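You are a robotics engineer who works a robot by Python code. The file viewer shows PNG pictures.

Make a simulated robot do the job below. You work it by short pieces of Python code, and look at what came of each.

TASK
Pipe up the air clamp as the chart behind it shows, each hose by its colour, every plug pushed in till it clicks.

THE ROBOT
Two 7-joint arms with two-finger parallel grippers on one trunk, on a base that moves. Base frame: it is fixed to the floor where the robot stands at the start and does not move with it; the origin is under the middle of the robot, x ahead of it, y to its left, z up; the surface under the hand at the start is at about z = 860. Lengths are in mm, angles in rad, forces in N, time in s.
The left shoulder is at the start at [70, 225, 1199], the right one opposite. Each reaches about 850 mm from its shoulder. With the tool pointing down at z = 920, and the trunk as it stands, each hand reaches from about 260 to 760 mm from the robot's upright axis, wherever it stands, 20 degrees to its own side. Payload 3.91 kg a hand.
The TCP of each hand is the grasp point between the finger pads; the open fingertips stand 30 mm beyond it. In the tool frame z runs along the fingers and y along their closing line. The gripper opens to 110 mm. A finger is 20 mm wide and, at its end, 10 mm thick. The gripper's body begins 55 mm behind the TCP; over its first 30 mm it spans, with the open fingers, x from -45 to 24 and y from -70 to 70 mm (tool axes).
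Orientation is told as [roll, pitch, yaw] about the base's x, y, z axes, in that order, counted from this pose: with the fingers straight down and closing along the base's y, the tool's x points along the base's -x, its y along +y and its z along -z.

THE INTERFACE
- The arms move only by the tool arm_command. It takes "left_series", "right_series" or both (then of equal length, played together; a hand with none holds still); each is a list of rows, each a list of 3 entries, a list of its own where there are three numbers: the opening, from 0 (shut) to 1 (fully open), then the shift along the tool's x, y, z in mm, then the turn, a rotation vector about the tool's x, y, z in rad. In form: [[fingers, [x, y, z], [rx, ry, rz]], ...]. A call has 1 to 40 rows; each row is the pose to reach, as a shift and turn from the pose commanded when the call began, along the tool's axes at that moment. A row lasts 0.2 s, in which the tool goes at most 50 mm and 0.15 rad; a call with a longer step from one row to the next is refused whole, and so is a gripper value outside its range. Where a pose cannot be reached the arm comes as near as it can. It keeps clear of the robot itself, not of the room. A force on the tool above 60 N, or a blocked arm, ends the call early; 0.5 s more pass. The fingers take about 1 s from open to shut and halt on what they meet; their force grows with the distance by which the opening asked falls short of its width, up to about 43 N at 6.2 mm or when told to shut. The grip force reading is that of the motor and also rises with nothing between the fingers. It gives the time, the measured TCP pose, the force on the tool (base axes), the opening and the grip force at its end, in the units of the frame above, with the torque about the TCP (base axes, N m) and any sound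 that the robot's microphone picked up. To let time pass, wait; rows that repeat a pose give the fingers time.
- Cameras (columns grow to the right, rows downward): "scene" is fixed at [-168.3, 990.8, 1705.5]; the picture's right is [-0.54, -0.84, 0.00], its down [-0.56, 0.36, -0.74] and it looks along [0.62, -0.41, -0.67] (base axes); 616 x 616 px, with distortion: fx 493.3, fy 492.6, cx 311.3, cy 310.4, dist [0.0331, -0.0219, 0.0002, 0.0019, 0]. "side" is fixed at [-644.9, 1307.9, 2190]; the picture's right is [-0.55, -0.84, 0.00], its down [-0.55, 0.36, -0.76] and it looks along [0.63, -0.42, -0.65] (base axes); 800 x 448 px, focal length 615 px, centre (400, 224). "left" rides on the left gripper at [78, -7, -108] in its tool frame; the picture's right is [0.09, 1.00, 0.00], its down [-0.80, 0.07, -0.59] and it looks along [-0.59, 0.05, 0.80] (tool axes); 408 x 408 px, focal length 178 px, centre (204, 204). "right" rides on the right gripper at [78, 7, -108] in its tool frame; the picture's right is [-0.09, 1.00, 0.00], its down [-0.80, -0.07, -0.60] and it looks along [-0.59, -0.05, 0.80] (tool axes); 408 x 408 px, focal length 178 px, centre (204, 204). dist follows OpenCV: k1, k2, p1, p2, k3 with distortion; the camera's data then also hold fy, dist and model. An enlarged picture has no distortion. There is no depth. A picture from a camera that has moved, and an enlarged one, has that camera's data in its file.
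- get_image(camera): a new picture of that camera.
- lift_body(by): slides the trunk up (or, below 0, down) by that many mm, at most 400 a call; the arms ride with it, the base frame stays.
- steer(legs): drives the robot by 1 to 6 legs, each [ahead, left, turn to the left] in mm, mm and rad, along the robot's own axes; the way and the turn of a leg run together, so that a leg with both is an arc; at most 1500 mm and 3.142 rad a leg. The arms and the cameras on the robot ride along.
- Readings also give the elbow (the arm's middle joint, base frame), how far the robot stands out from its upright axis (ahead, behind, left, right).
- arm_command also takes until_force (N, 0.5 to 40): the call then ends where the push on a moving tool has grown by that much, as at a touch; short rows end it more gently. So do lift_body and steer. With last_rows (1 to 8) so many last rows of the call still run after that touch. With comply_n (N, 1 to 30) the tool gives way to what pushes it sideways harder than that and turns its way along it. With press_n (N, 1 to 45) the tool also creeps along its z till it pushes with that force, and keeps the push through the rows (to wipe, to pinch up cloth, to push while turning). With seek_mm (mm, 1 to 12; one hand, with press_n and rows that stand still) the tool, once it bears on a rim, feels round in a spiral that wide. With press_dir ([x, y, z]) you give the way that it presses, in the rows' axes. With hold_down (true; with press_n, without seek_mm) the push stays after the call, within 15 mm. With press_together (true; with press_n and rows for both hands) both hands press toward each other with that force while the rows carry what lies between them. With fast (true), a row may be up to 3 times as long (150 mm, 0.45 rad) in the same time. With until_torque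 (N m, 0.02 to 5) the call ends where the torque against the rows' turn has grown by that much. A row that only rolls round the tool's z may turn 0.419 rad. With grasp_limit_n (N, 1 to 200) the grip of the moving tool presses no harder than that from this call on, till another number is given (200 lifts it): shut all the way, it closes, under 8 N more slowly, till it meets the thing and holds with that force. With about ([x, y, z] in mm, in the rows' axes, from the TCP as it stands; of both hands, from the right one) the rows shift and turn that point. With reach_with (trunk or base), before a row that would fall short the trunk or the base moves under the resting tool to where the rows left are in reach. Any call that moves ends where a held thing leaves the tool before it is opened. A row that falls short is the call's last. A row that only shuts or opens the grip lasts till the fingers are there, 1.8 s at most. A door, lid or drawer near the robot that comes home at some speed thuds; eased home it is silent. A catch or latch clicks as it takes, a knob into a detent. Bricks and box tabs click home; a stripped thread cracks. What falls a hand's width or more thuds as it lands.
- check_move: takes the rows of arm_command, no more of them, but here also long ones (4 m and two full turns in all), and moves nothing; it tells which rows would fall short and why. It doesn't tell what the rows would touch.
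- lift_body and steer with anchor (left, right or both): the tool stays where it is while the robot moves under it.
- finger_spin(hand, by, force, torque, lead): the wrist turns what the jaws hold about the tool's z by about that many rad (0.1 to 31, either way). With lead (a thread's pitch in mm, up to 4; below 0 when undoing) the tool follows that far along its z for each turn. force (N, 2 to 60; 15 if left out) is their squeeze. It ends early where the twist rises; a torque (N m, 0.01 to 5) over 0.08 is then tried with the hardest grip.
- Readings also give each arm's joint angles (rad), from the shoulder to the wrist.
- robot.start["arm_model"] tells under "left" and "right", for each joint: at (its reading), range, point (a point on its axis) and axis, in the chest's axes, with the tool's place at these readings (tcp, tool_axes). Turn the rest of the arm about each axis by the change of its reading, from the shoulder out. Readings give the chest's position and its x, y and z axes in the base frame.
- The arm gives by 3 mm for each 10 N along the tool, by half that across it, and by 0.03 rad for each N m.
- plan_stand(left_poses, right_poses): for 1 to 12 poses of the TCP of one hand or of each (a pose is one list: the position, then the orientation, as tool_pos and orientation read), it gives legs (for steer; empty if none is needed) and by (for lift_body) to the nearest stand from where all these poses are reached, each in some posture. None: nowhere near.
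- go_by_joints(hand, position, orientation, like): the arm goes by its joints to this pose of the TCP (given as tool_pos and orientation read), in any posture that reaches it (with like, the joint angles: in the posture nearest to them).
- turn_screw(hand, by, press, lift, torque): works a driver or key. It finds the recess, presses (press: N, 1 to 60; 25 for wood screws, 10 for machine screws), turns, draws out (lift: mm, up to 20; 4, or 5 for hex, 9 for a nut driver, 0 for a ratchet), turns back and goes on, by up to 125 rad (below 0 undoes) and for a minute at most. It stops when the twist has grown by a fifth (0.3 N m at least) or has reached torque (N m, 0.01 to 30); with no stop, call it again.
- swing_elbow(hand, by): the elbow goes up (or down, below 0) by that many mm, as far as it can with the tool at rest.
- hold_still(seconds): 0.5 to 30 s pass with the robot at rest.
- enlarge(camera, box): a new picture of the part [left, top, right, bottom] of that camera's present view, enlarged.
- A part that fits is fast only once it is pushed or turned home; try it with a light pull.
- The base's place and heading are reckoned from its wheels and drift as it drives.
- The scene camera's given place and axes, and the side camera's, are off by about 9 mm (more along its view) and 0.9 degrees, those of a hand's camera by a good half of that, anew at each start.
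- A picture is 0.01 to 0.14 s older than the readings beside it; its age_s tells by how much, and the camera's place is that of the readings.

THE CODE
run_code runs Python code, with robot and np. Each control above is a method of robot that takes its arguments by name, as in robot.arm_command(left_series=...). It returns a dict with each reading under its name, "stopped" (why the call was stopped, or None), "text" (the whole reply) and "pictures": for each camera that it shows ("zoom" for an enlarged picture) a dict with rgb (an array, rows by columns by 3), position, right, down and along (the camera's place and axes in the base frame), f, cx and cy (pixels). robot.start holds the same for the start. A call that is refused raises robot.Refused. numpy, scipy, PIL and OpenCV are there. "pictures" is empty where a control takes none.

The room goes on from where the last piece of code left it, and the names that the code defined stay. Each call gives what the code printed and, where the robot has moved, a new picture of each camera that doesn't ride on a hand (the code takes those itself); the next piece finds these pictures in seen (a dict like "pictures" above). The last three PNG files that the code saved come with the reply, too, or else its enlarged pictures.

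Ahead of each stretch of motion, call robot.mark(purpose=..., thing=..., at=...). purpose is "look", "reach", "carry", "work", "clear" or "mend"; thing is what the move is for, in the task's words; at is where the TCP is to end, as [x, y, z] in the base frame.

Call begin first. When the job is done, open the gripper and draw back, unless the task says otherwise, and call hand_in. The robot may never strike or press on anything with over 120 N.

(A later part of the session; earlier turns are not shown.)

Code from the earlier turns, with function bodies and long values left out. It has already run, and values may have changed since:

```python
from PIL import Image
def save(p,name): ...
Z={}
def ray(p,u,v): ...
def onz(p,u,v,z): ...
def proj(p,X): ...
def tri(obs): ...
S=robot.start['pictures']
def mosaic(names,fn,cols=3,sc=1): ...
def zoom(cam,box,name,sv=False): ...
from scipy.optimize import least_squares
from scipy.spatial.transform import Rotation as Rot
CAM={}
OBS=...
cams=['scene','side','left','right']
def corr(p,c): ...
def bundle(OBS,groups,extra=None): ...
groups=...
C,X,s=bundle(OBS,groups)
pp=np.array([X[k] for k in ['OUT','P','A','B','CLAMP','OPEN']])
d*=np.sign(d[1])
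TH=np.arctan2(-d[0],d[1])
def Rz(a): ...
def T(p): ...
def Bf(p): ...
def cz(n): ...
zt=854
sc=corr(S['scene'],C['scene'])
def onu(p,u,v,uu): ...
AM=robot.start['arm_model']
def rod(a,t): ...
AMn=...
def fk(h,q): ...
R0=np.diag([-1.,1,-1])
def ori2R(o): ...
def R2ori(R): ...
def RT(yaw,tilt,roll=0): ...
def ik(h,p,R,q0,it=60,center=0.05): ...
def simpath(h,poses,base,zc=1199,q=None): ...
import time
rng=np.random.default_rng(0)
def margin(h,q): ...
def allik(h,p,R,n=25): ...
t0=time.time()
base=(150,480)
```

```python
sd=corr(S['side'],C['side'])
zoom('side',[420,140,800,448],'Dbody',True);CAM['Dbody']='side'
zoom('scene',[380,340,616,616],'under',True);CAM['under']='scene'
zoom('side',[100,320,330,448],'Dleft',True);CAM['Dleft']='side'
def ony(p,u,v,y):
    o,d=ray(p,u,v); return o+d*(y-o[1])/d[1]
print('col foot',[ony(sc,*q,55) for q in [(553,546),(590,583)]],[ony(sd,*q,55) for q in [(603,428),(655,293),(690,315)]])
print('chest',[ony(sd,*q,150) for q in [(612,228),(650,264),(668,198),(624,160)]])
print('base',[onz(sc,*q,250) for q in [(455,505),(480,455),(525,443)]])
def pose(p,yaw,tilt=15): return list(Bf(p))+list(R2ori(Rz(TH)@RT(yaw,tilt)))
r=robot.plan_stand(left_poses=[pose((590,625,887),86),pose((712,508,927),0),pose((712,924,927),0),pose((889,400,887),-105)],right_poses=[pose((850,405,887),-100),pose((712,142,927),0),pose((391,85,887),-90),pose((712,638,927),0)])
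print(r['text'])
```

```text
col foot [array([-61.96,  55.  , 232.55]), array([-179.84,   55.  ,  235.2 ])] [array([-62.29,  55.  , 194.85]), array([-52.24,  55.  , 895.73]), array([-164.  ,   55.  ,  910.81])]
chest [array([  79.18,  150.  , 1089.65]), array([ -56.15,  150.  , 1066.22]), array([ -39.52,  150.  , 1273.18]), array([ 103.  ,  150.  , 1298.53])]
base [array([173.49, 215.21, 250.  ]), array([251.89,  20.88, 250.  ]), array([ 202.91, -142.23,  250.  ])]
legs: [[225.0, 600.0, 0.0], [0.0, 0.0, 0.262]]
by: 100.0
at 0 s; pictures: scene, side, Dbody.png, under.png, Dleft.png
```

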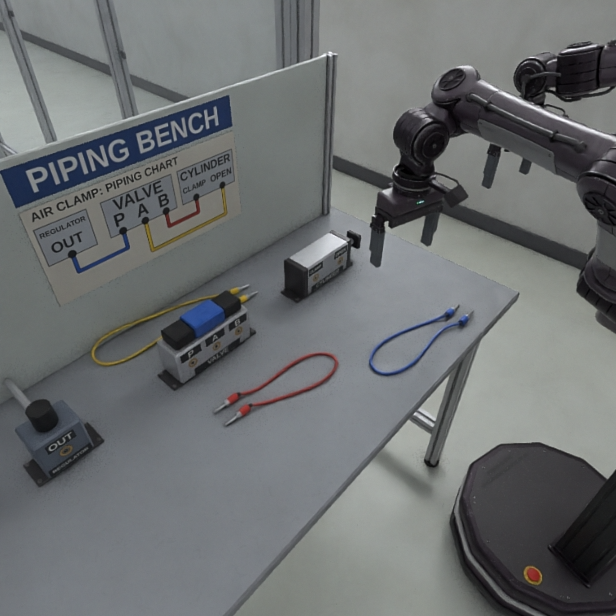

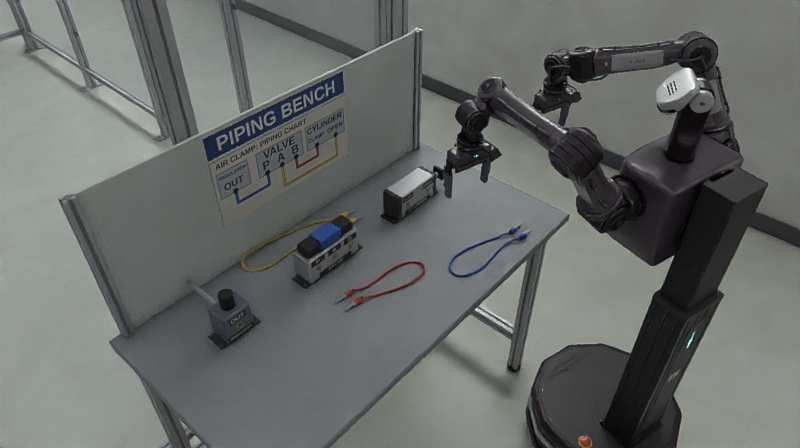

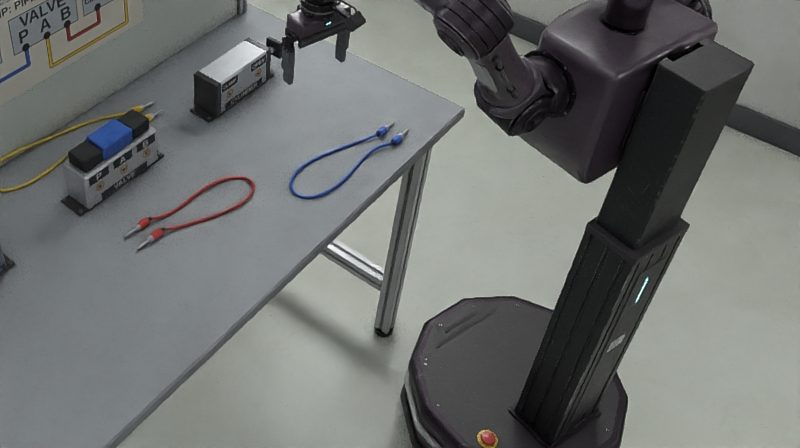

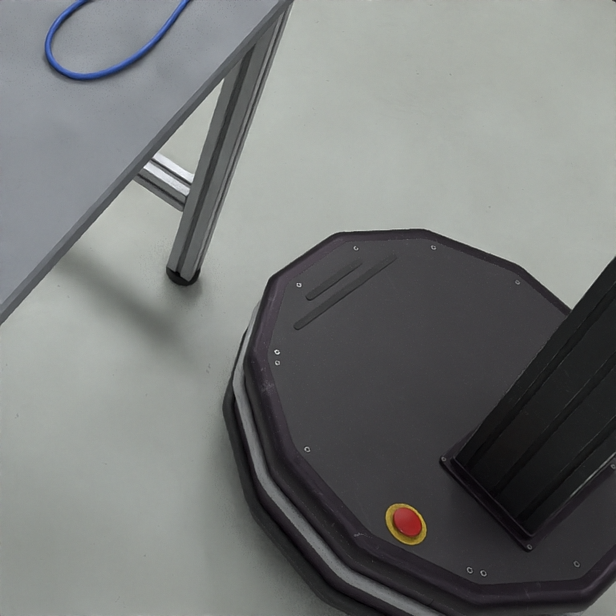

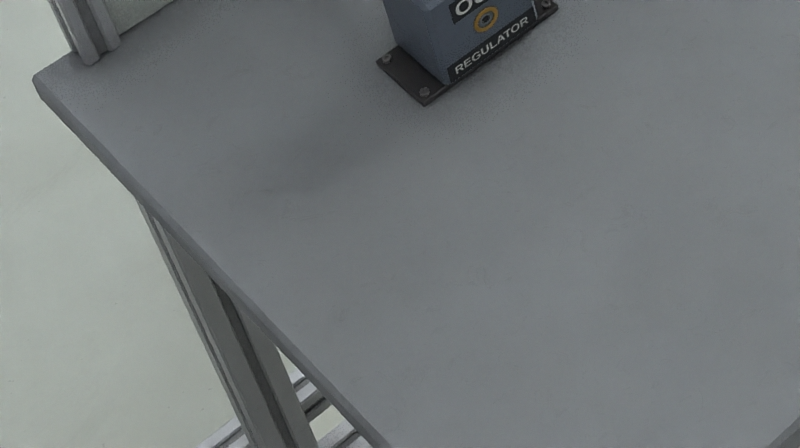

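```python
seeds={'left':[[0.47,0,-0.45,1.27,-0.3,-1.44,0.8],[0.9,0.3,-1.2,1.3,-0.9,-0.8,1.8],[0.3,0.1,-0.6,1.5,0.4,-1.5,1.5],[0.4,0.3,0,1.3,-.3,-1.4,-1.]],
'right':[[0.47,0,0.45,1.27,-0.3,-1.44,-0.2],[0.9,0.3,-1.2,1.3,-0.9,-0.8,1.8],[0.3,0.1,-0.6,1.5,0.4,-1.5,-1.5],[0.4,0.3,0,1.3,-.3,-1.4,1.8],[-.5,.2,0,2,0,-1.4,1.5]]}
def best(h,p,yaw,base,zc,tilt=15):
    b=(-1,None,None)
    for s_ in seeds[h]:
        q,ep,er,pts=ik(h,np.array(p)-[base[0],base[1],zc],RT(yaw,tilt),s_,it=45,center=.2)
        if ep<1 and er<.01 and margin(h,q)>b[0]: b=(margin(h,q),q,(pts[3]+[base[0],base[1],zc]).round())
    return b
tasks=[('left','r2',(590,635,887),86),('left','B',(712,508,927),0),('left','CL',(712,242,927),0),('right','r1',(630,630,887),86),('right','y2',(850,405,887),-100),('right','OP',(712,142,927),0),('left','y1',(889,400,887),-105),('right','y1',(889,400,887),-105),('right','b2',(391,85,887),-90),('right','P',(712,638,927),0),('left','OUT',(712,924,927),0)]
print([t[0][0]+t[1] for t in tasks])
for u in [230,280]:
  for w in [400,450,500]:
    for zc in [1290,1340,1390]:
        print(u,w,zc,np.array([best(h,p,y,(u,w),zc)[0] for h,n,p,y in tasks]))
```

```text
['lr2', 'lB', 'lCL', 'rr1', 'ry2', 'rOP', 'ly1', 'ry1', 'rb2', 'rP', 'lOUT']
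230 400 1290 [ 0.13  0.3   0.11  0.08 -1.    0.3  -1.   -1.    0.01 -1.    0.37]
230 400 1340 [ 0.27  0.44  0.13  0.06 -1.    0.42 -1.   -1.    0.19 -1.    0.47]
230 400 1390 [ 0.41  0.53  0.14  0.03 -1.    0.51 -1.   -1.    0.34 -1.    0.64]
230 450 1290 [ 0.09  0.29 -1.    0.26  0.15  0.3  -1.   -1.    0.04  0.02  0.36]
230 450 1340 [ 0.23  0.43 -1.    0.25 -1.    0.39 -1.   -1.    0.2   0.04  0.47]
230 450 1390 [ 0.36  0.51 -1.    0.22 -1.    0.49 -1.   -1.    0.25  0.03  0.58]
230 500 1290 [ 0.05  0.29 -1.    0.33  0.26  0.29 -1.   -1.    0.12  0.15  0.33]
230 500 1340 [ 0.19  0.43 -1.    0.35  0.22  0.39 -1.   -1.    0.28  0.17  0.45]
230 500 1390 [ 0.32  0.47 -1.    0.4  -1.    0.5  -1.   -1.    0.3   0.19  0.56]
280 400 1290 [ 0.16  0.28  0.18  0.12  0.13  0.3   0.25  0.02 -1.   -1.    0.48]
280 400 1340 [ 0.3   0.43  0.19  0.12  0.08  0.43  0.2  -1.    0.11 -1.    0.59]
280 400 1390 [ 0.44  0.57  0.2   0.1  -1.    0.49 -1.   -1.    0.22 -1.    0.68]
280 450 1290 [0.11 0.27 0.04 0.29 0.22 0.29 0.13 0.17 0.   0.08 0.46]
280 450 1340 [0.25 0.41 0.05 0.29 0.21 0.38 0.07 0.11 0.01 0.1  0.57]
280 450 1390 [ 0.38  0.55  0.05  0.28  0.15  0.51 -1.   -1.    0.07  0.11  0.67]
280 500 1290 [ 0.05  0.26 -1.    0.33  0.19  0.32  0.    0.28  0.01  0.22  0.42]
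280 500 1340 [ 0.19  0.4  -1.    0.34  0.32  0.45 -1.    0.24  0.19  0.23  0.54]
280 500 1390 [ 0.33  0.54 -1.    0.42  0.28  0.58 -1.   -1.    0.18  0.25  0.65]
at 0 s; pictures: none, as the robot has not moved
```

```python
zoom('left',[95,145,165,215],'Lf1');zoom('left',[245,160,315,230],'Lf2')
zoom('right',[95,165,165,235],'Rf1');zoom('right',[245,155,315,225],'Rf2')
mosaic(['Lf1','Lf2'],'a.png',2,2);mosaic(['Rf1','Rf2'],'b.png',2,2)
zoom('scene',[355,165,465,275],'Sg',True);CAM['Sg']='scene'
```

```text
at 0 s; pictures: a.png, b.png, Sg.png
```

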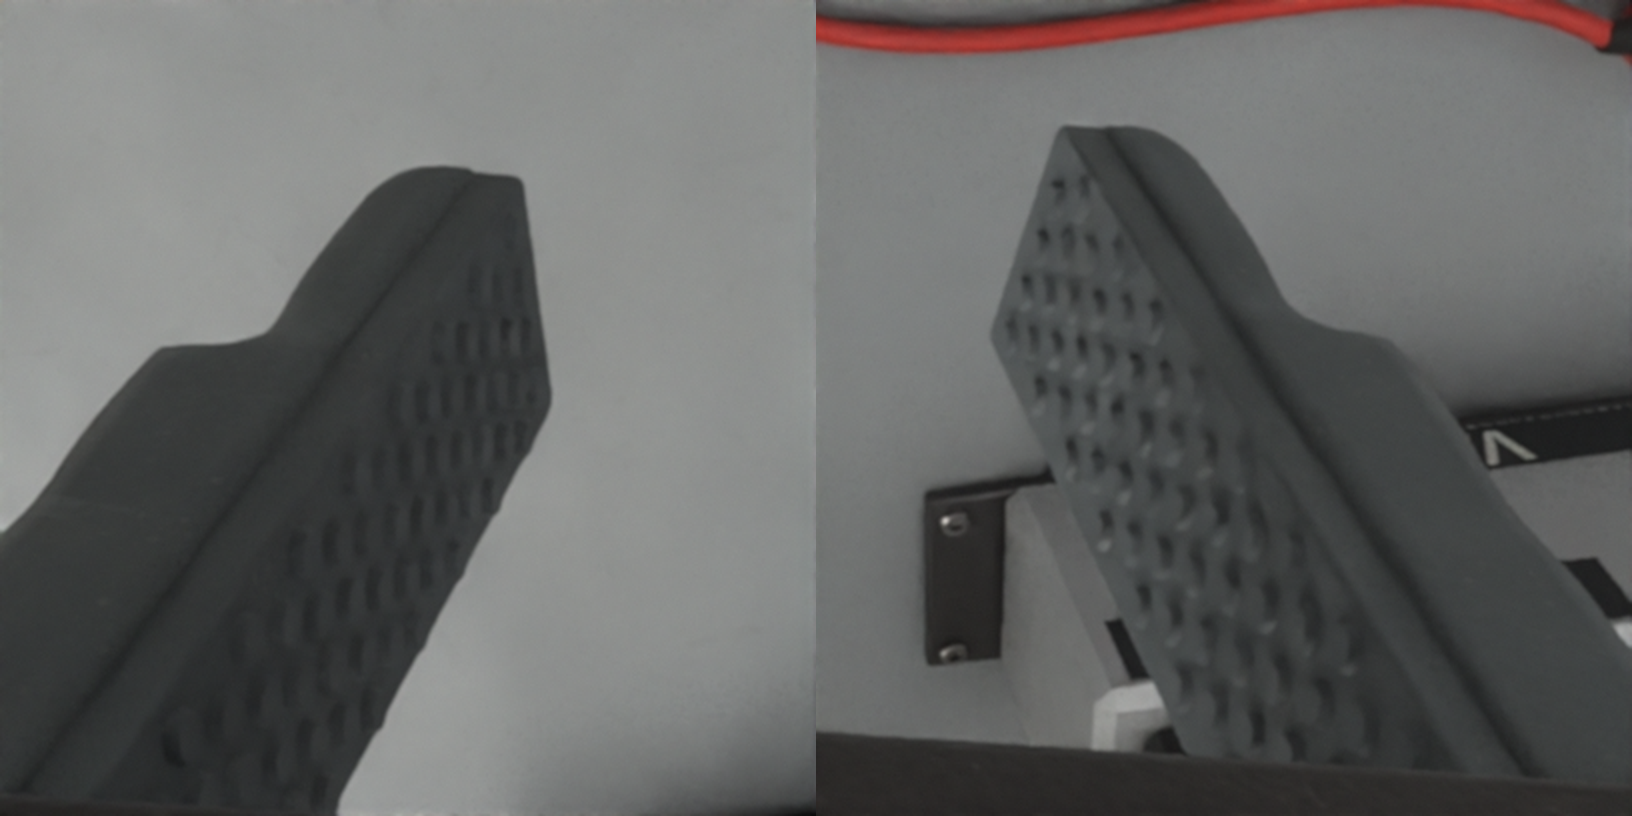

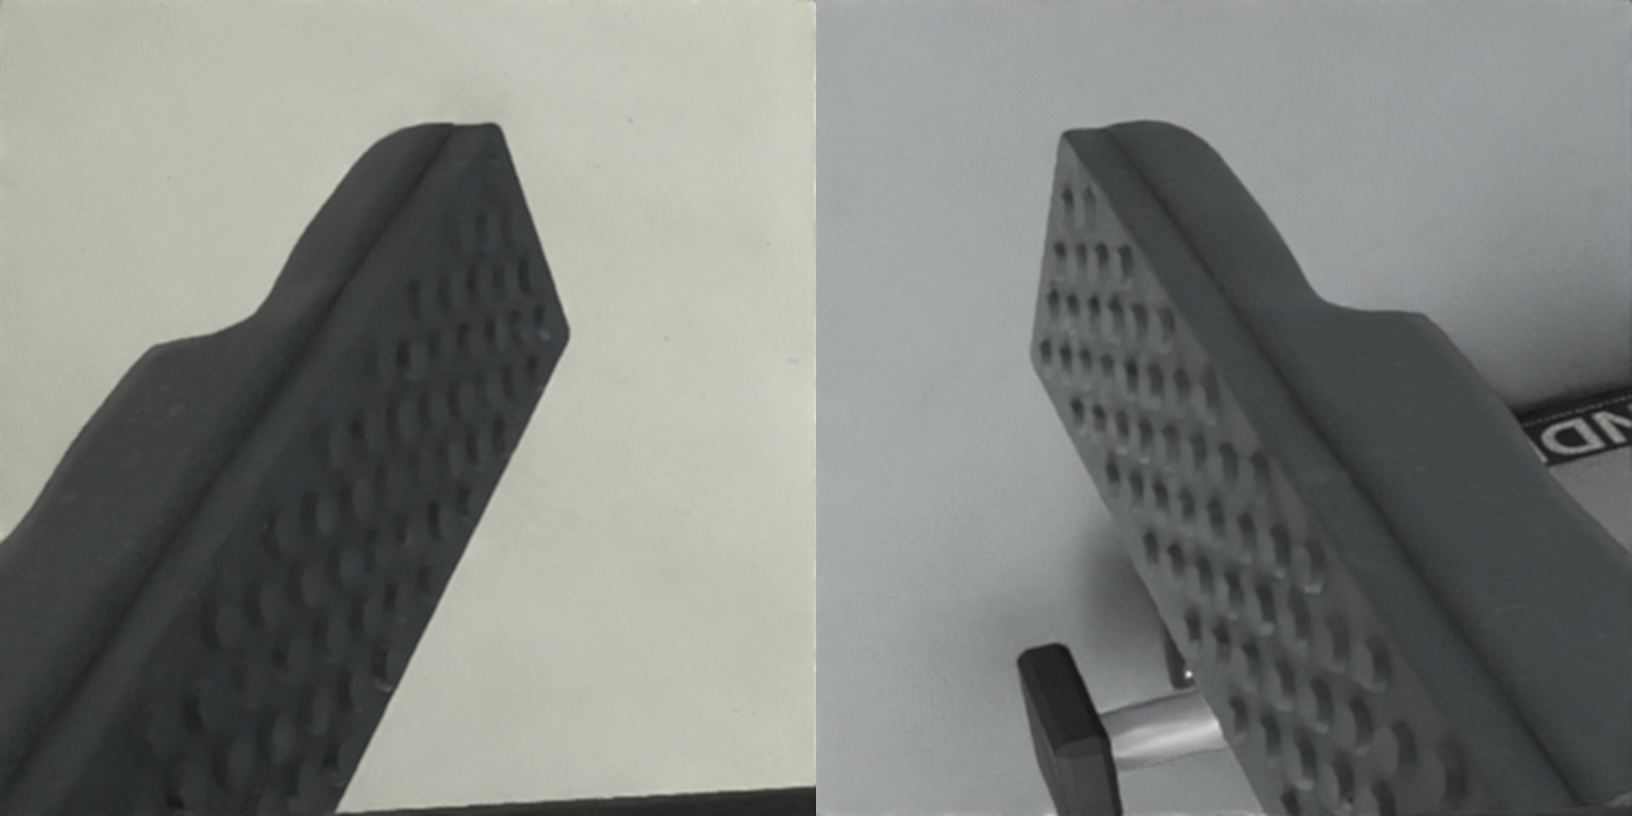

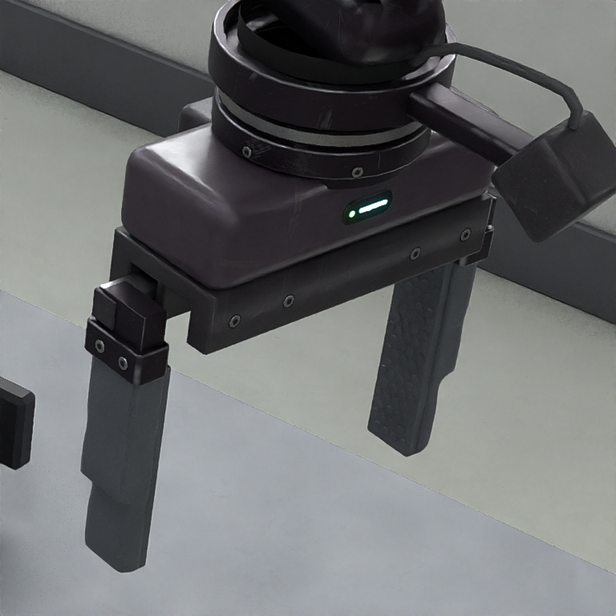

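```python
for n in ['Lf1','Lf2']:CAM[n]='left'
for n in ['Rf1','Rf2']:CAM[n]='right'
st=robot.start
def toolpt(rd,h,p): return np.array(rd[h+'_tool_pos'])+ori2R(rd[h+'_orientation'])@np.array(p,float)
KN=[('Lf1',toolpt(st,'left',(10,-55,30)),261.5,89),('Lf1',toolpt(st,'left',(-10,-55,30)),276.5,200),('Lf2',toolpt(st,'left',(10,55,30)),122.5,62),('Lf2',toolpt(st,'left',(-10,55,30)),86.5,167.5),
('Rf1',toolpt(st,'right',(10,-55,30)),249.5,61),('Rf1',toolpt(st,'right',(-10,-55,30)),286,167.5),('Rf2',toolpt(st,'right',(10,55,30)),122.5,65),('Rf2',toolpt(st,'right',(-10,55,30)),106.5,178.5),
('Sg',toolpt(st,'left',(-10,-55,30)),367,428),('Sg',toolpt(st,'left',(10,-55,30)),407,457)]
def extra(X,C): return np.concatenate([(proj(corr(Z[im],C[CAM[im]]),P)-[u,v])/2. for im,P,u,v in KN])
print(extra(X,C).reshape(-1,2)*2)
C,X,s=bundle(OBS,groups,extra)
print(s.cost,len(s.fun));print(extra(X,C).reshape(-1,2)*2)
for c in C: print(c,np.degrees(C[c][:3]),C[c][3:])
pp=np.array([X[k] for k in ['OUT','P','A','B','CLAMP','OPEN']])
d=np.linalg.svd(pp[:,:2]-pp[:,:2].mean(0))[2][0]; d*=np.sign(d[1])
TH=np.arctan2(-d[0],d[1]);print(np.degrees(TH))
for n in X: print(n,T(X[n]))
for h in ['left','right']:
    R=ori2R(st[h+'_orientation']);p=Z[h+'0'];print(R.T@(p['position']-st[h+'_tool_pos']),(R.T@np.array([p['right'],p['down'],p['along']]).T).T.round(4).tolist())
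```

```text
[[ 0.91 14.69]
 [ 1.94 22.61]
 [ 2.85 14.1 ]
 [ 1.9  18.69]
 [11.   23.1 ]
 [11.83 27.12]
 [15.55 20.6 ]
 [14.58 25.79]
 [-3.14 -7.63]
 [-2.27 -7.45]]
44.62863500778649 216
[[ 0.12 -3.89]
 [ 0.94  5.01]
 [-0.03 -2.42]
 [-0.99  2.87]
 [-0.04 -1.88]
 [ 1.18  3.23]
 [-0.32 -3.07]
 [-0.32  3.12]
 [ 0.17 -0.01]
 [ 1.05  0.24]]
scene [-0.64  0.58 -0.71] [2.54 1.73 0.59]
side [-0.36  0.02 -0.21] [-0.83  2.32  4.66]
left [-0.64  0.32 -0.02] [-0.73  5.43 -1.26]
right [ 0.12 -0.07 -0.46] [ 1.78  1.75 -2.19]
15.161164897687051
r1t [635.86 673.25 862.64]
r2t [596.36 676.33 862.55]
r1r [630.96 606.66 865.85]
r2r [591.1  609.71 866.2 ]
b1t [432.79  33.01 862.19]
b2t [393.99  33.3  864.86]
b1r [434.76  99.87 869.08]
b2r [395.07 100.73 867.38]
P [741.2  636.55 905.62]
A [741.72 571.5  905.62]
B [741.7  506.55 905.62]
CLAMP [741.2  240.99 905.84]
OPEN [741.25 141.04 905.84]
OUT [741.15 922.05 905.39]
vfl [752.55 685.   863.01]
vrl [800.33 685.22 863.04]
vfr [751.9  458.14 863.01]
cfl [752.81 299.38 862.97]
crl [801.61 299.53 863.04]
gfl [752.59 980.34 863.04]
grl [801.04 980.25 863.03]
gfr [752.71 863.34 863.05]
grr [800.48 863.45 863.14]
y1t [880.89 348.4  865.3 ]
y2t [844.92 352.39 865.42]
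y1c [891.94 390.93 866.68]
y2c [852.56 397.49 866.69]
[  79.52   -6.81 -109.04] [[0.0891, 0.996, -0.0013], [-0.8001, 0.0708, -0.5955], [-0.5931, 0.0542, 0.8033]]
[  76.91    7.16 -106.19] [[-0.0882, 0.996, -0.0018], [-0.7995, -0.0719, -0.5963], [-0.5941, -0.0513, 0.8028]]
at 0 s; pictures: none, as the robot has not moved
```

```python
tg=Bf([275,503,0]);x0,y0,h0=st['robot x, y, heading']
dth=TH-h0;dd=Rz(-(h0+dth/2))@(tg-[x0,y0,0])/np.sinc(dth/2/np.pi)
print(tg,dd,dth)
lt=tg+Rz(dth)@(np.array(st['left_tool_pos'])-[x0,y0,0])+[0,0,150]
robot.mark(purpose='reach',thing='red hose',at=lt.tolist())
r=robot.lift_body(by=150);print(r['stopped'])
r=robot.steer(legs=[[float(dd[0]),float(dd[1]),float(dth)]]);print(r['text']);RD=r
```

```text
[133.88 557.41   0.  ] [211.21 534.83   0.  ] 0.26561224590242827
None
time: 6.6
left_tool_pos: [352.3, 1075.5, 1353.2]
left_orientation: [-0.005, 0.003, 0.27]
left_contact_force: [0.2, -0.3, -0.4]
left_ft_torque: [0.0, 0.0, -0.01]
left_grip_width: 110.0
left_gripper_force: 0.0
left_joint angles: [0.155, 2.512, -0.038, 1.815, -1.463, 0.939, 1.772]
left_elbow: [73.9, 952.5, 1592.0]
right_tool_pos: [536.2, 737.3, 1360.1]
right_orientation: [-0.004, 0.004, 0.272]
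right_contact_force: [-1.3, -0.1, 0.5]
right_ft_torque: [0.01, 0.01, 0.0]
right_grip_width: 110.1
right_gripper_force: 0.0
right_joint angles: [2.761, -0.143, -2.251, 1.45, -0.749, 1.262, -2.985]
right_elbow: [359.3, 442.9, 1620.9]
trunk travel left (down, up): [-845.0, 95.0]
robot x, y, heading: [131.3, 552.1, 0.272]
stands out: [484.0, 265.0, 515.0, 283.0]
chest position: [134.6, 556.1, 1349.5]
chest axes: [[0.9633, 0.2683, -0.0032], [-0.2683, 0.9633, -0.003], [0.0023, 0.0037, 1.0]]
at 7 s; pictures: scene, side
```

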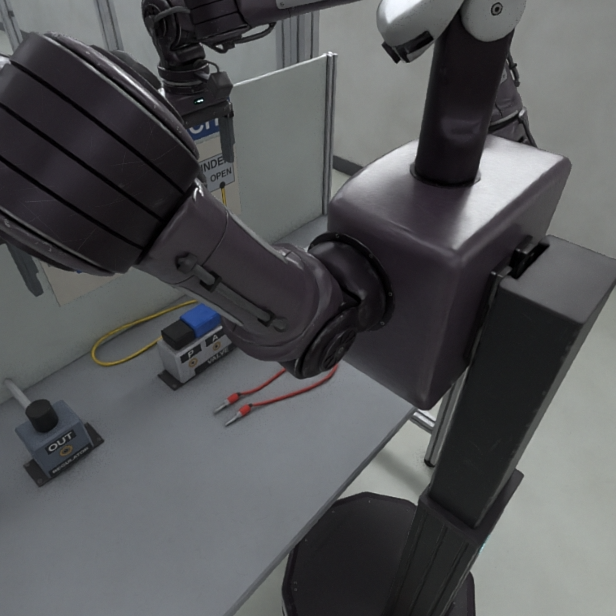

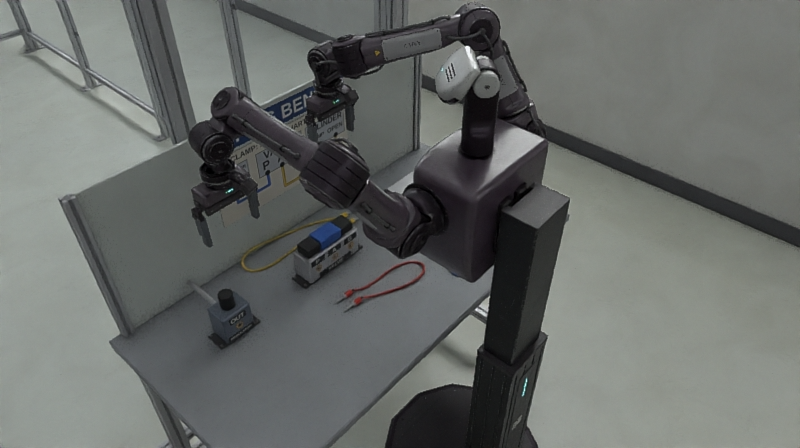

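```python
def pic(c,name,sv=True):
    r=robot.get_image(camera=c);Z[name]=r['pictures'][c];CAM[name]=c
    if sv: Image.fromarray(Z[name]['rgb']).resize((816,816),Image.LANCZOS).save(name+'.png')
    return Z[name]
pic('left','left1');pic('right','right1');pass
```

```text
at 7 s; pictures: left1.png, right1.png
```

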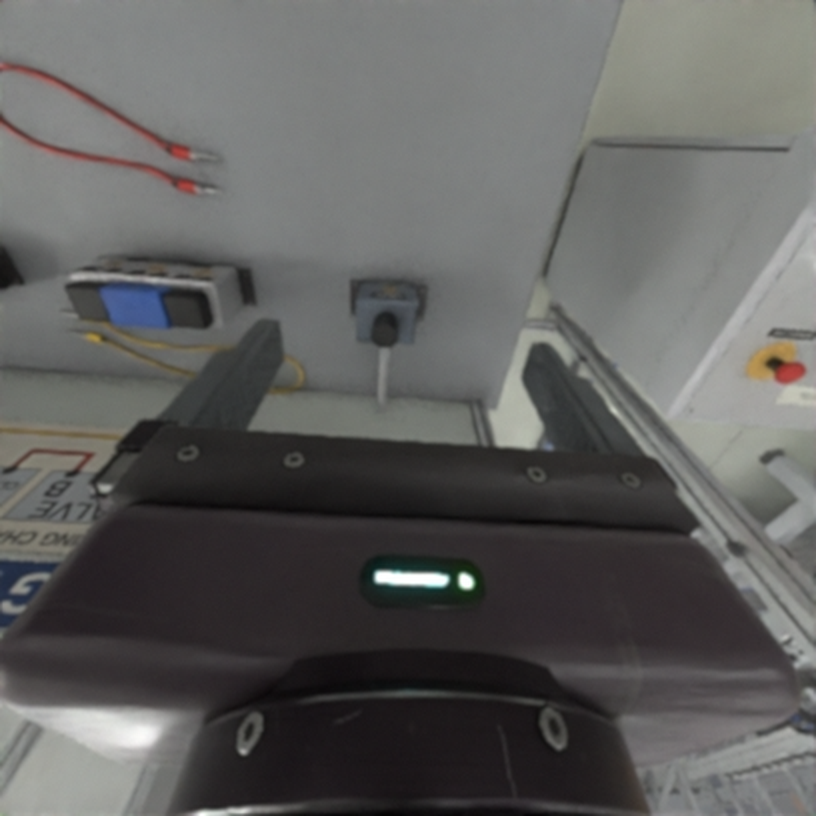

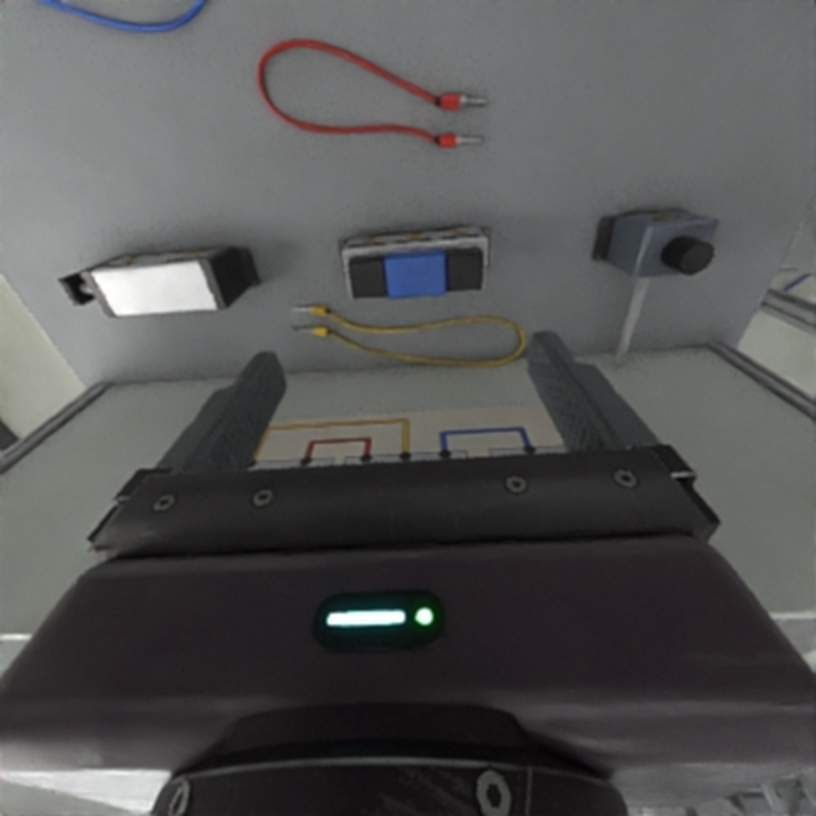

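```python
OLD=set(Z)-{'left1','right1'}
def zc_(c,u,v,name,s=70):
    u=min(max(u,s/2),408-s/2);v=min(max(v,s/2),408-s/2)
    zoom(c,[u-s/2,v-s/2,u+s/2,v+s/2],name);CAM[name]=c
zc_('right',230,60,'R1red');zc_('right',140,148,'R1cy');zc_('right',315,120,'R1reg')
zc_('left',95,85,'L1red');zc_('left',115,143,'L1v');zc_('left',194,152,'L1reg')
mosaic(['R1red','R1cy','R1reg','L1red','L1v','L1reg'],'m.png')
for im,ns in [('R1red',['r1t','r2t','r1r','r2r']),('R1cy',['cfl','crl','y1t','y2t','y1c','y2c']),('R1reg',['gfr','grr']),('L1red',['r1t','r2t','r1r','r2r']),('L1v',['vfl','vrl']),('L1reg',['gfr','grr','gfl','grl'])]:
    print(im,[(n,proj(cz(im),X[n]).round().tolist()) for n in ns])
```

```text
R1red [('r1t', [263.0, 273.0]), ('r2t', [274.0, 162.0]), ('r1r', [122.0, 273.0]), ('r2r', [125.0, 161.0])]
R1cy [('cfl', [100.0, 84.0]), ('crl', [129.0, 173.0]), ('y1t', [246.0, 297.0]), ('y2t', [237.0, 240.0]), ('y1c', [317.0, 309.0]), ('y2c', [313.0, 248.0])]
R1reg [('gfr', [121.0, 165.0]), ('grr', [100.0, 260.0])]
L1red [('r1t', [294.0, 278.0]), ('r2t', [283.0, 183.0]), ('r1r', [150.0, 252.0]), ('r2r', [131.0, 153.0])]
L1v [('vfl', [242.0, 179.0]), ('vrl', [257.0, 260.0])]
L1reg [('gfr', [97.0, 157.0]), ('grr', [97.0, 236.0]), ('gfl', [297.0, 177.0]), ('grl', [288.0, 254.0])]
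at 7 s; pictures: m.png
```

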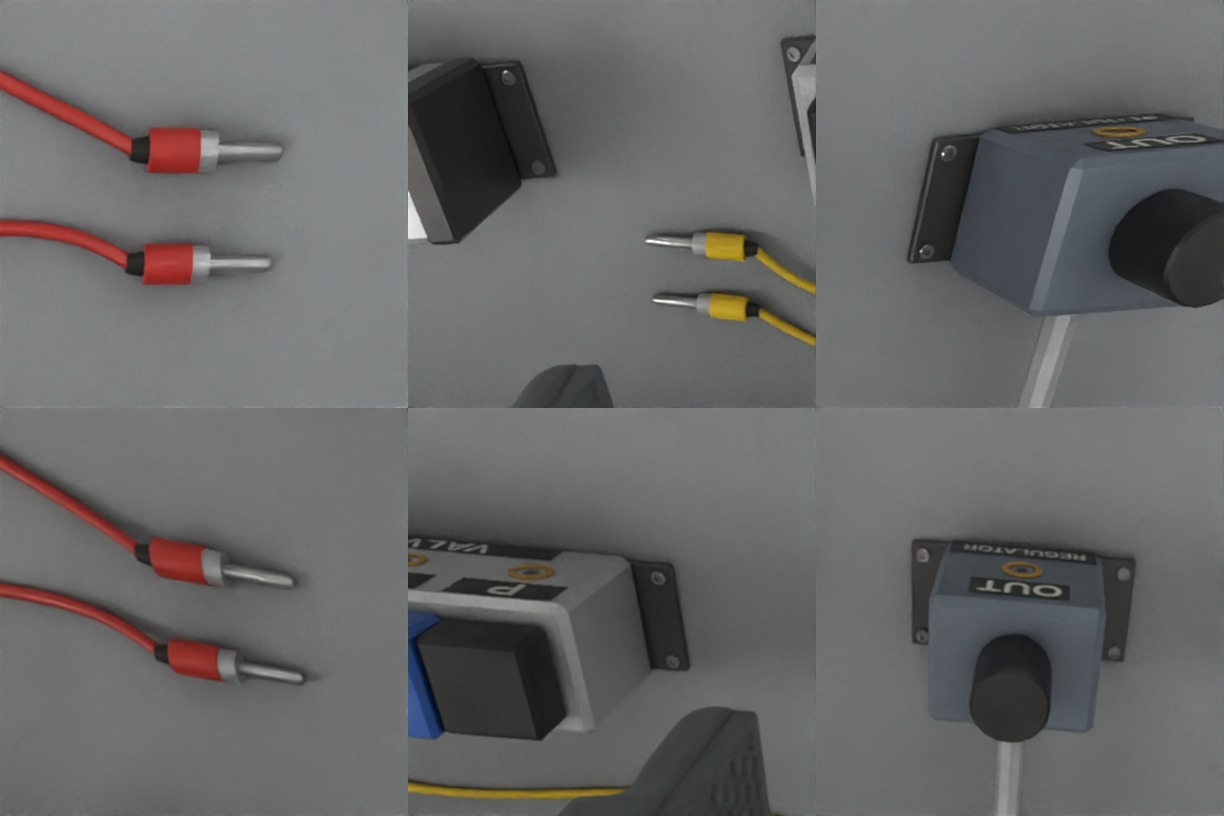

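```python
def add(im,**kw):
    for n,(u,v) in kw.items(): OBS.setdefault(n,[]).append((im,u,v))
add('R1red',r1t=(272,264),r2t=(283,152),r1r=(127,263),r2r=(131,151))
add('R1cy',cfl=(100,77),crl=(130,167),y1t=(245,299),y2t=(237,240),y1c=(320,307),y2c=(317,246),vfr=(386,53))
add('R1reg',gfr=(132,153),grr=(110,251),OUT=(303,132))
add('L1red',r1t=(304,270),r2t=(294,174),r1r=(156,244),r2r=(136,144))
add('L1v',vfl=(250,170),vrl=(265,254),P=(123,164))
add('L1reg',gfr=(106,146),grr=(106,228),gfl=(307,166),grl=(298,244),OUT=(206,162))
FIX=('scene','side')
def cfull(p,cam,old,C):
    q=corr(p,C[cam])
    if old or cam in FIX:
        D=C['D'];R=Rot.from_rotvec(D[:3]).as_matrix();c0=np.array([500,600,860.])
        q['position']=R@(q['position']-c0)+c0+D[3:]
        for k in ('right','down','along'): q[k]=R@q[k]
    return q
def cz(n,C_=None): return cfull(Z[n],CAM[n],n in OLD,C_ or C)
# tool-frame known points: (picture, reading, hand, tool point, u, v)
KT=[(im,st,'left' if im[0]!='R' else 'right',(sx*9.4,sy*55,30),u,v) for (im,_,u,v),(sx,sy) in zip(KN,[(1,-1),(-1,-1),(1,1),(-1,1)]*3)]
def bundle(OBS,groups,Cprev,Xprev,verbose=True):
    names=[n for n in OBS];keys=cams+['D']
    X0=[Xprev[n] if n in Xprev else onz(Z[OBS[n][0][0]],*OBS[n][0][1:],865) for n in names]
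    lab=[(n,im) for n in names for im,u,v in OBS[n]]
    def res(x):
        C={c:x[6*i:6*i+6] for i,c in enumerate(keys)}
        X={n:x[30+3*i:33+3*i] for i,n in enumerate(names)}
        r=[];cache={}
        for n in names:
            for im,u,v in OBS[n]:
                if im not in cache: cache[im]=cz(im,C)
                p=cache[im];sg=np.hypot(1.2,0.35*p['f']/np.linalg.norm(X[n]-p['position']))*(1.7 if n[0] in 'rby' else 1)
                r+=list((proj(p,X[n])-[u,v])/sg)
        for c in cams:
            k=1 if c in FIX else .55
            r+=list(C[c][:3]/(k*np.radians(.6)))+list(C[c][3:]/(k*np.array([6,6,8])))
        r+=list(C['D']/[.001,.001,.02,15,15,.5])
        for g,s in groups:
            zs=np.array([X[n][2] for n in g]); r+=list((zs-zs.mean())/s)
        a=X['OUT'][:2];b=X['CLAMP'][:2]-a;b=b/np.linalg.norm(b)
        r+=[((X[n][0]-a[0])*b[1]-(X[n][1]-a[1])*b[0])/.2 for n in ['P','A','B','OPEN']]
        for im,rd,h,tp,u,v in KT:
            r+=list((proj(corr(Z[im],C[CAM[im]]),toolpt(rd,h,tp))-[u,v])/2.5)
        return np.array(r)
    x0=np.concatenate([Cprev.get(c,np.zeros(6)) for c in keys]+X0)
    s=least_squares(res,x0,x_scale=np.array(([.01]*3+[5]*3)*5+[5]*(3*len(names))),loss='soft_l1',f_scale=2,max_nfev=40)
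    x=s.x
    Cn={c:x[6*i:6*i+6] for i,c in enumerate(keys)}
    if verbose:
        print('cost',s.cost,len(s.fun),[(l,e.round(1).tolist()) for l,e in zip(lab,s.fun[:2*len(lab)].reshape(-1,2)) if abs(e).max()>2.5])
        for c in Cn: print(c,np.degrees(Cn[c][:3]),Cn[c][3:])
    return Cn,{n:x[30+3*i:33+3*i] for i,n in enumerate(names)}
groups=[groups[0],(['OUT','P','A','B','CLAMP','OPEN'],.15),(groups[3][0],2.5)]
C,X=bundle(OBS,groups,C,X)
def benchangle():
    pp=np.array([X[k] for k in ['OUT','P','A','B','CLAMP','OPEN']])
    d=np.linalg.svd(pp[:,:2]-pp[:,:2].mean(0))[2][0]; d*=np.sign(d[1]);return np.arctan2(-d[0],d[1])
TH=benchangle();print(np.degrees(TH))
for n in X: print(n,T(X[n]))
p=cz('R1red');zz=X['r2t'][2]+1
q=[T(onz(p,*a,zz)) for a in [(283,152),(219,151),(200,151),(149,151),(131,151),(175,127),(175,173),(209,130),(209,172),(250,142),(250,161)]]
print([round(float(np.linalg.norm(q[i]-q[j])),1) for i,j in [(0,1),(1,2),(2,3),(3,4),(5,6),(7,8),(9,10)]])
```

```text
cost 129.48255523256955 279 []
scene [-0.48  0.63 -0.59] [1.12 3.7  0.47]
side [-0.24  0.06 -0.11] [-2.48  4.87  5.63]
left [-0.86  0.31  0.05] [-0.71  5.05 -1.89]
right [ 0.17  0.16 -0.26] [ 1.04  1.82 -1.24]
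D [0.02 0.   0.21] [-5.75  4.29  0.01]
15.315454516803598
r1t [634.67 677.52 863.24]
r2t [595.06 680.73 862.92]
r1r [629.4  610.24 866.84]
r2r [589.61 613.23 867.13]
b1t [430.38  37.89 863.96]
b2t [391.73  38.06 866.26]
b1r [432.38 104.39 870.36]
b2r [392.8  105.27 868.61]
P [738.63 640.54 907.63]
A [738.62 575.68 907.66]
B [738.62 510.8  907.66]
CLAMP [738.6  245.31 907.65]
OPEN [738.61 145.04 907.65]
OUT [738.6  925.84 907.64]
vfl [750.08 688.77 865.12]
vrl [798.16 689.12 865.18]
vfr [749.25 461.97 865.16]
cfl [749.66 303.58 865.28]
crl [798.56 303.54 865.24]
gfl [749.89 983.86 865.21]
grl [798.19 983.81 865.23]
gfr [749.97 866.99 865.17]
grr [798.23 867.11 865.25]
y1t [882.52 348.53 863.95]
y2t [844.98 353.77 865.08]
y1c [889.04 395.2  869.42]
y2c [850.03 401.92 869.26]
[28.5, 8.4, 22.7, 8.0, 15.6, 14.2, 6.5]
at 7 s; pictures: none, as the robot has not moved
```

```python
def chest(rd): return np.array(rd['chest position']),np.array(rd['chest axes']).T
def ikT(h,p,yaw,tilt,seed,rd=None,center=.2):
    c,Rc=chest(rd or RD)
    q,ep,er,pts=ik(h,Rc.T@(Bf(p)-c),Rc.T@Rz(TH)@RT(yaw,tilt),seed,it=80,center=center)
    return q,ep,er,np.array([T(Rc@x+c) for x in pts])
def jpath(h,q0,q1):
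    c,Rc=chest(RD)
    for s_ in np.linspace(0,1,9):
        t,R,pts,_=fk(h,np.array(q0)*(1-s_)+np.array(q1)*s_)
        print(T(Rc@t+c).round(),'z',T(Rc@R[:,2]),'elbow',T(Rc@pts[3]+c).round(),'wrist',T(Rc@pts[5]+c).round())
c,Rc=chest(RD);print(T(c),T(Rc@fk('right',RD['right_joint angles'])[0]+c),T(RD['right_tool_pos']))
for seed in [[0.5,0,0.8,1.4,-0.5,-1.5,1.0],[0.5,0,0.8,1.4,0.5,-1.5,0]]:
  for p,y in [((630,600,990),86),((630,622,892),86),((712,245,932),0)]:
    q,ep,er,pts=ikT('right',p,y,15,seed);print(p,q,round(ep,1),pts[3].round())
qR=ikT('right',(630,600,990),86,15,[0.5,0,0.8,1.4,-0.5,-1.5,1.0])[0]
jpath('right',RD['right_joint angles'],qR)
for seed in [[0.2,0.1,-0.5,1.6,-0.3,-1.7,2.0],[0.2,0.1,-0.5,1.6,0.5,-1.7,1.5]]:
  for p,y in [((590,620,990),86),((590,622,892),86),((712,511,932),0),((600,850,1050),40)]:
    q,ep,er,pts=ikT('left',p,y,15,seed);print(p,q,round(ep,1),pts[3].round())
```

```text
[ 276.7  500.8 1349.5] [ 706.99  567.74 1361.16] [ 711.9   569.49 1360.1 ]
(630, 600, 990) [ 0.02 -0.17 -0.78  1.84  0.33 -1.78 -1.04] 0.0 [ 365.  338. 1057.]
(630, 622, 892) [ 0.06 -0.19 -0.57  1.5  -0.86 -1.46 -0.06] 0.0 [ 379.  341. 1059.]
(712, 245, 932) [-0.14 -0.1   0.25  1.97 -0.55 -1.55  0.29] 0.0 [ 321.  297. 1051.]
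(630, 600, 990) [ 0.04 -0.16 -0.81  1.83  0.43 -1.79 -1.1 ] 0.0 [ 371.  334. 1057.]
(630, 622, 892) [-0.05 -0.22 -0.7   1.58  0.16 -1.5  -0.97] 0.0 [ 344.  351. 1059.]
(712, 245, 932) [-0.17 -0.01  0.01  1.98  0.4  -1.55 -0.41] 0.0 [ 315.  277. 1051.]
[ 707.  568. 1361.] z [ 0. -0. -1.] elbow [ 465.  332. 1619.] wrist [ 707.  568. 1551.]
[ 686.  663. 1248.] z [-0.07  0.22 -0.97] elbow [ 546.  336. 1564.] wrist [ 698.  622. 1433.]
[ 619.  767. 1199.] z [-0.18  0.55 -0.82] elbow [ 604.  338. 1487.] wrist [ 653.  662. 1354.]
[ 564.  848. 1225.] z [-0.2   0.85 -0.49] elbow [ 634.  340. 1395.] wrist [ 603.  687. 1318.]
[ 572.  883. 1285.] z [ 0.    0.99 -0.15] elbow [ 633.  341. 1299.] wrist [ 571.  695. 1314.]
[ 643.  859. 1307.] z [ 0.38  0.92 -0.05] elbow [ 600.  341. 1208.] wrist [ 571.  684. 1316.]
[ 717.  788. 1244.] z [ 0.65  0.7  -0.3 ] elbow [ 541.  341. 1132.] wrist [ 594.  655. 1301.]
[ 722.  693. 1115.] z [ 0.53  0.44 -0.73] elbow [ 459.  340. 1080.] wrist [ 621.  610. 1253.]
[630. 600. 990.] z [ 0.02  0.26 -0.97] elbow [ 365.  338. 1057.] wrist [ 627.  551. 1174.]
(590, 620, 990) [-0.19  0.3  -0.53  2.23 -0.18 -2.01  2.25] 22.9 [ 329.  837. 1071.]
(590, 622, 892) [ 0.02  0.47 -0.93  1.97  0.48 -1.84  1.97] 0.0 [ 359.  844. 1075.]
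(712, 511, 932) [ 0.12  0.08 -0.6   1.76 -0.44 -1.6   1.03] 0.0 [ 395.  736. 1054.]
(600, 850, 1050) [-0.39  0.16  0.25  2.45  0.33 -1.89  0.24] 0.0 [ 248.  775. 1069.]
(590, 620, 990) [-0.17  0.34 -0.57  2.23 -0.1  -2.01  2.22] 21.8 [ 338.  844. 1074.]
(590, 622, 892) [ 0.04  0.48 -0.97  1.97  0.55 -1.84  1.93] 0.0 [ 365.  846. 1076.]
(712, 511, 932) [ 0.13  0.11 -0.7   1.77 -0.   -1.6   0.71] 0.0 [ 395.  745. 1054.]
(600, 850, 1050) [-0.4   0.22  0.22  2.45  0.43 -1.9   0.21] 0.0 [ 247.  792. 1073.]
at 7 s; pictures: none, as the robot has not moved
```

```python
def show(r,h):
    global RD
    RD=r
    R=Rz(TH).T@ori2R(r[h+'_orientation']);o=np.degrees(R2ori(R))
    print('stopped:',r['stopped'],'| t',r['time'],'| pos',T(r[h+'_tool_pos']),'rpy',o,'F',T(r[h+'_contact_force']),'Tq',T(r[h+'_ft_torque']),'grip',r[h+'_grip_width'],r[h+'_gripper_force'],'\n  q',r[h+'_joint angles'],'elbow',T(r[h+'_elbow']).round(),'chest',T(r['chest position']))
    known=('time','left_','right_','trunk','robot x','stands','chest')
    for l in r['text'].split('\n'):
        if not l.startswith(known) or 'mean' in l: print('  >',l)
P_=pose((630,603,975),86)
robot.mark(purpose='reach',thing='red hose plug',at=P_[:3])
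r=robot.go_by_joints(hand='right',position=P_[:3],orientation=P_[3:],like=[0.05,-0.17,-0.75,1.8,0.0,-1.7,-0.75])
show(r,'right');pic('right','right2');pass
```

```text
Traceback (most recent call last):
  File "code20", line 11, in <module>
    r=robot.go_by_joints(hand='right',position=P_[:3],orientation=P_[3:],like=[0.05,-0.17,-0.75,1.8,0.0,-1.7,-0.75])
Refused: it found no way there; nothing moved
at 7 s; pictures: scene, side
```

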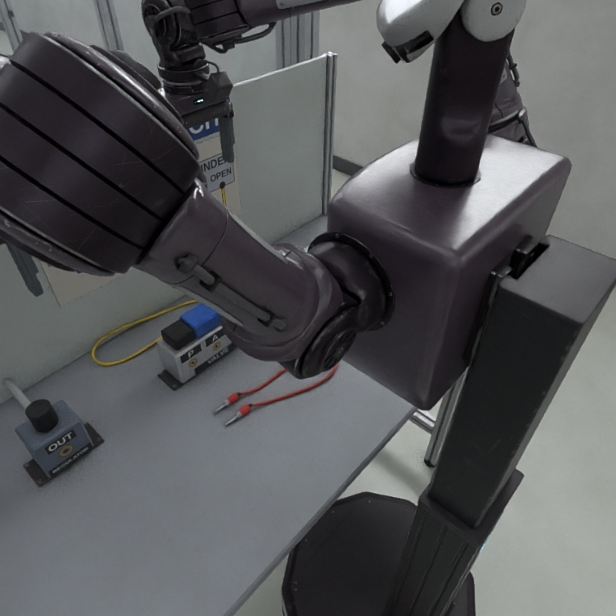

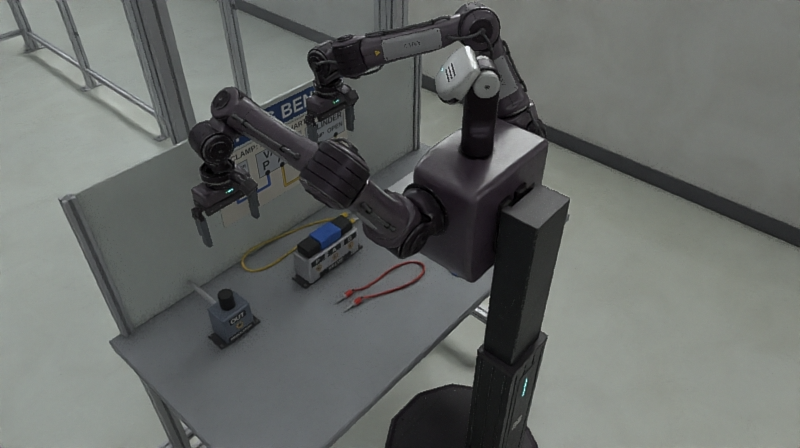

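```python
def family(h,p,yaw,tilt=15,n=150,rd=None):
    rd=rd or RD;c,Rc=chest(rd);rg=AMn[h]['rg'];out=[]
    for i in range(n):
        q,ep,er,pts=ik(h,Rc.T@(Bf(p)-c),Rc.T@Rz(TH)@RT(yaw,tilt),rng.uniform(rg[:,0],rg[:,1]),it=40,center=0)
        if ep<1 and er<.01 and not any(abs(q-o[0]).max()<.25 for o in out): out.append((q,pts))
    q0=np.array(rd[h+'_joint angles'])
    for q,pts in sorted(out,key=lambda o:o[1][3][2]):
        tr=np.array([fk(h,q0*(1-s_)+q*s_)[0] for s_ in np.linspace(0,1,21)])
        a=tr[0];b=tr[-1]-a;tt=np.clip((tr-a)@b/(b@b),0,1);dev=np.linalg.norm(tr-a-tt[:,None]*b,axis=1).max()
        print(q,'m %.2f dev %d sink %d'%(margin(h,q),dev,min(tr[0,2],tr[-1,2])-tr[:,2].min()),T(Rc@pts[3]+c).round())
family('right',(630,603,975),86)
print();family('left',(590,603,960),86)
def rel(h,p,R,rd=None):
    rd=rd or RD;p0=np.array(rd[h+'_tool_pos']);Rr=ori2R(rd[h+'_orientation'])
    return [(Rr.T@(Bf(p)-p0)).tolist(),Rot.from_matrix(Rr.T@Rz(TH)@R).as_rotvec().tolist()]
print(robot.check_move(right_series=[[1.0]+rel('right',(630,603,975),RT(86,15))])['text'])
```

```text
[ 0.05 -0.15 -0.84  1.78  0.57 -1.75 -1.2 ] m 0.25 dev 324 sink 0 [ 373.  334. 1057.]
[-0.02 -0.19 -0.73  1.81  0.19 -1.73 -0.95] m 0.21 dev 327 sink 0 [ 354.  343. 1058.]
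[-0.05 -0.23 -0.65  1.81 -0.11 -1.73 -0.76] m 0.17 dev 327 sink 0 [ 344.  354. 1060.]
[ 0.17 -0.13 -0.97  1.72  1.02 -1.8  -1.5 ] m 0.20 dev 320 sink 0 [ 406.  328. 1061.]
[-0.08 -0.33 -0.49  1.78 -0.62 -1.76 -0.42] m 0.07 dev 324 sink 0 [ 338.  380. 1069.]
[ 0.31 -0.1  -1.09  1.65  1.39 -1.9  -1.72] m 0.08 dev 312 sink 0 [ 443.  323. 1070.]
[-0.08 -0.4  -0.41  1.74 -0.9  -1.78 -0.24] m 0.00 dev 322 sink 0 [ 339.  398. 1076.]
[ 1.15  0.16 -1.53  1.67 -1.3  -0.4   1.47] m 0.17 dev 48 sink 0 [ 618.  248. 1229.]
[ 1.53  0.09 -1.93  1.74 -0.96 -0.13  1.68] m 0.49 dev 54 sink 0 [ 644.  268. 1330.]
[ 1.76 -0.03 -2.16  1.77 -0.7   0.    1.85] m 0.37 dev 60 sink 0 [ 640.  301. 1395.]

[ 1.5   0.3  -1.99  2.   -1.46 -0.23 -1.48] m 0.01 dev 143 sink 0 [ 633.  796. 1321.]
[ 1.75  0.15 -2.24  2.04 -1.17 -0.07 -1.4 ] m 0.30 dev 124 sink 0 [ 638.  754. 1391.]
[ 1.93 -0.02 -2.42  2.07 -0.92  0.04 -1.31] m 0.15 dev 111 sink 0 [ 628.  706. 1441.]
[ 2.09 -0.22 -2.57  2.1  -0.63  0.13 -1.19] m 0.00 dev 158 sink 0 [ 602.  648. 1479.]
right hand would fall short: row 1 (row 1: the arm would meet the robot's body; short by 234.0 mm and 0.89 rad; another posture of the arm reaches the last pose; with reach_with the robot looks for a place from which the rows are in reach)
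at 7 s; pictures: scene, side
```

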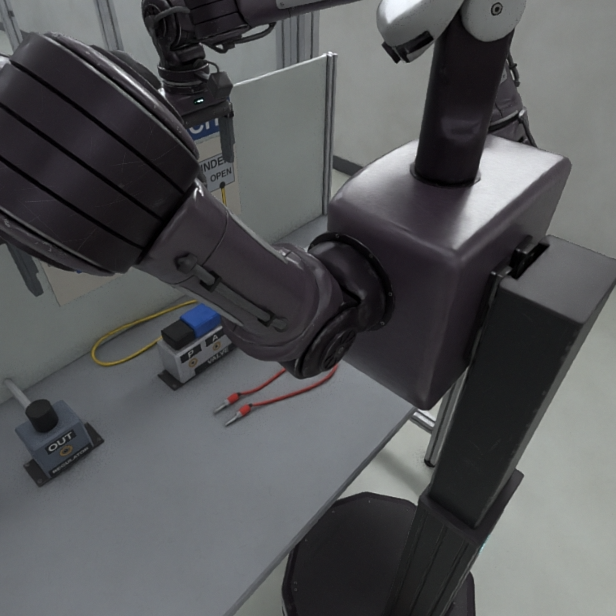

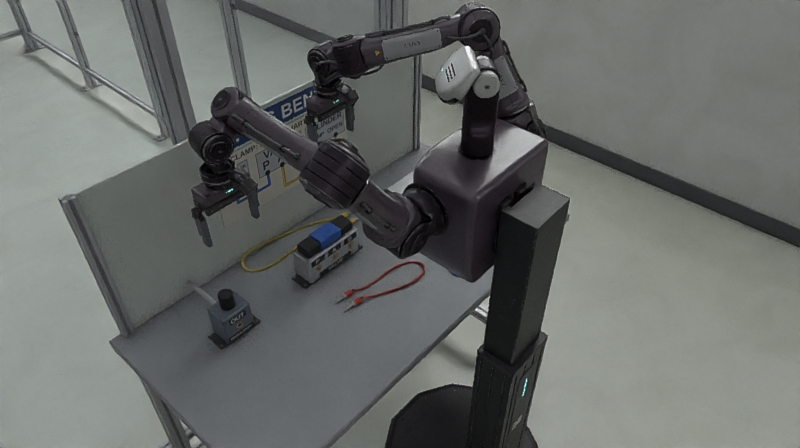

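```python
P_=pose((631,607,965),86)
robot.mark(purpose='reach',thing='red hose plug',at=P_[:3])
r=robot.go_by_joints(hand='right',position=P_[:3],orientation=P_[3:],like=[1.15,0.16,-1.53,1.65,-1.25,-0.4,1.47])
show(r,'right');pic('right','right2');pass
```

```text
stopped: None | t 12.8 | pos [631.66 606.6  964.7 ] rpy [  0.17 -14.9   85.87] F [ 0.25 -0.59  0.4 ] Tq [-0.01 -0.01  0.02] grip 110.1 0.1 
  q [1.141, 0.145, -1.55, 1.653, -1.276, -0.412, 1.457] elbow [ 615.  249. 1226.] chest [ 275.98  498.92 1350.3 ]
at 13 s; pictures: scene, side, right2.png
```

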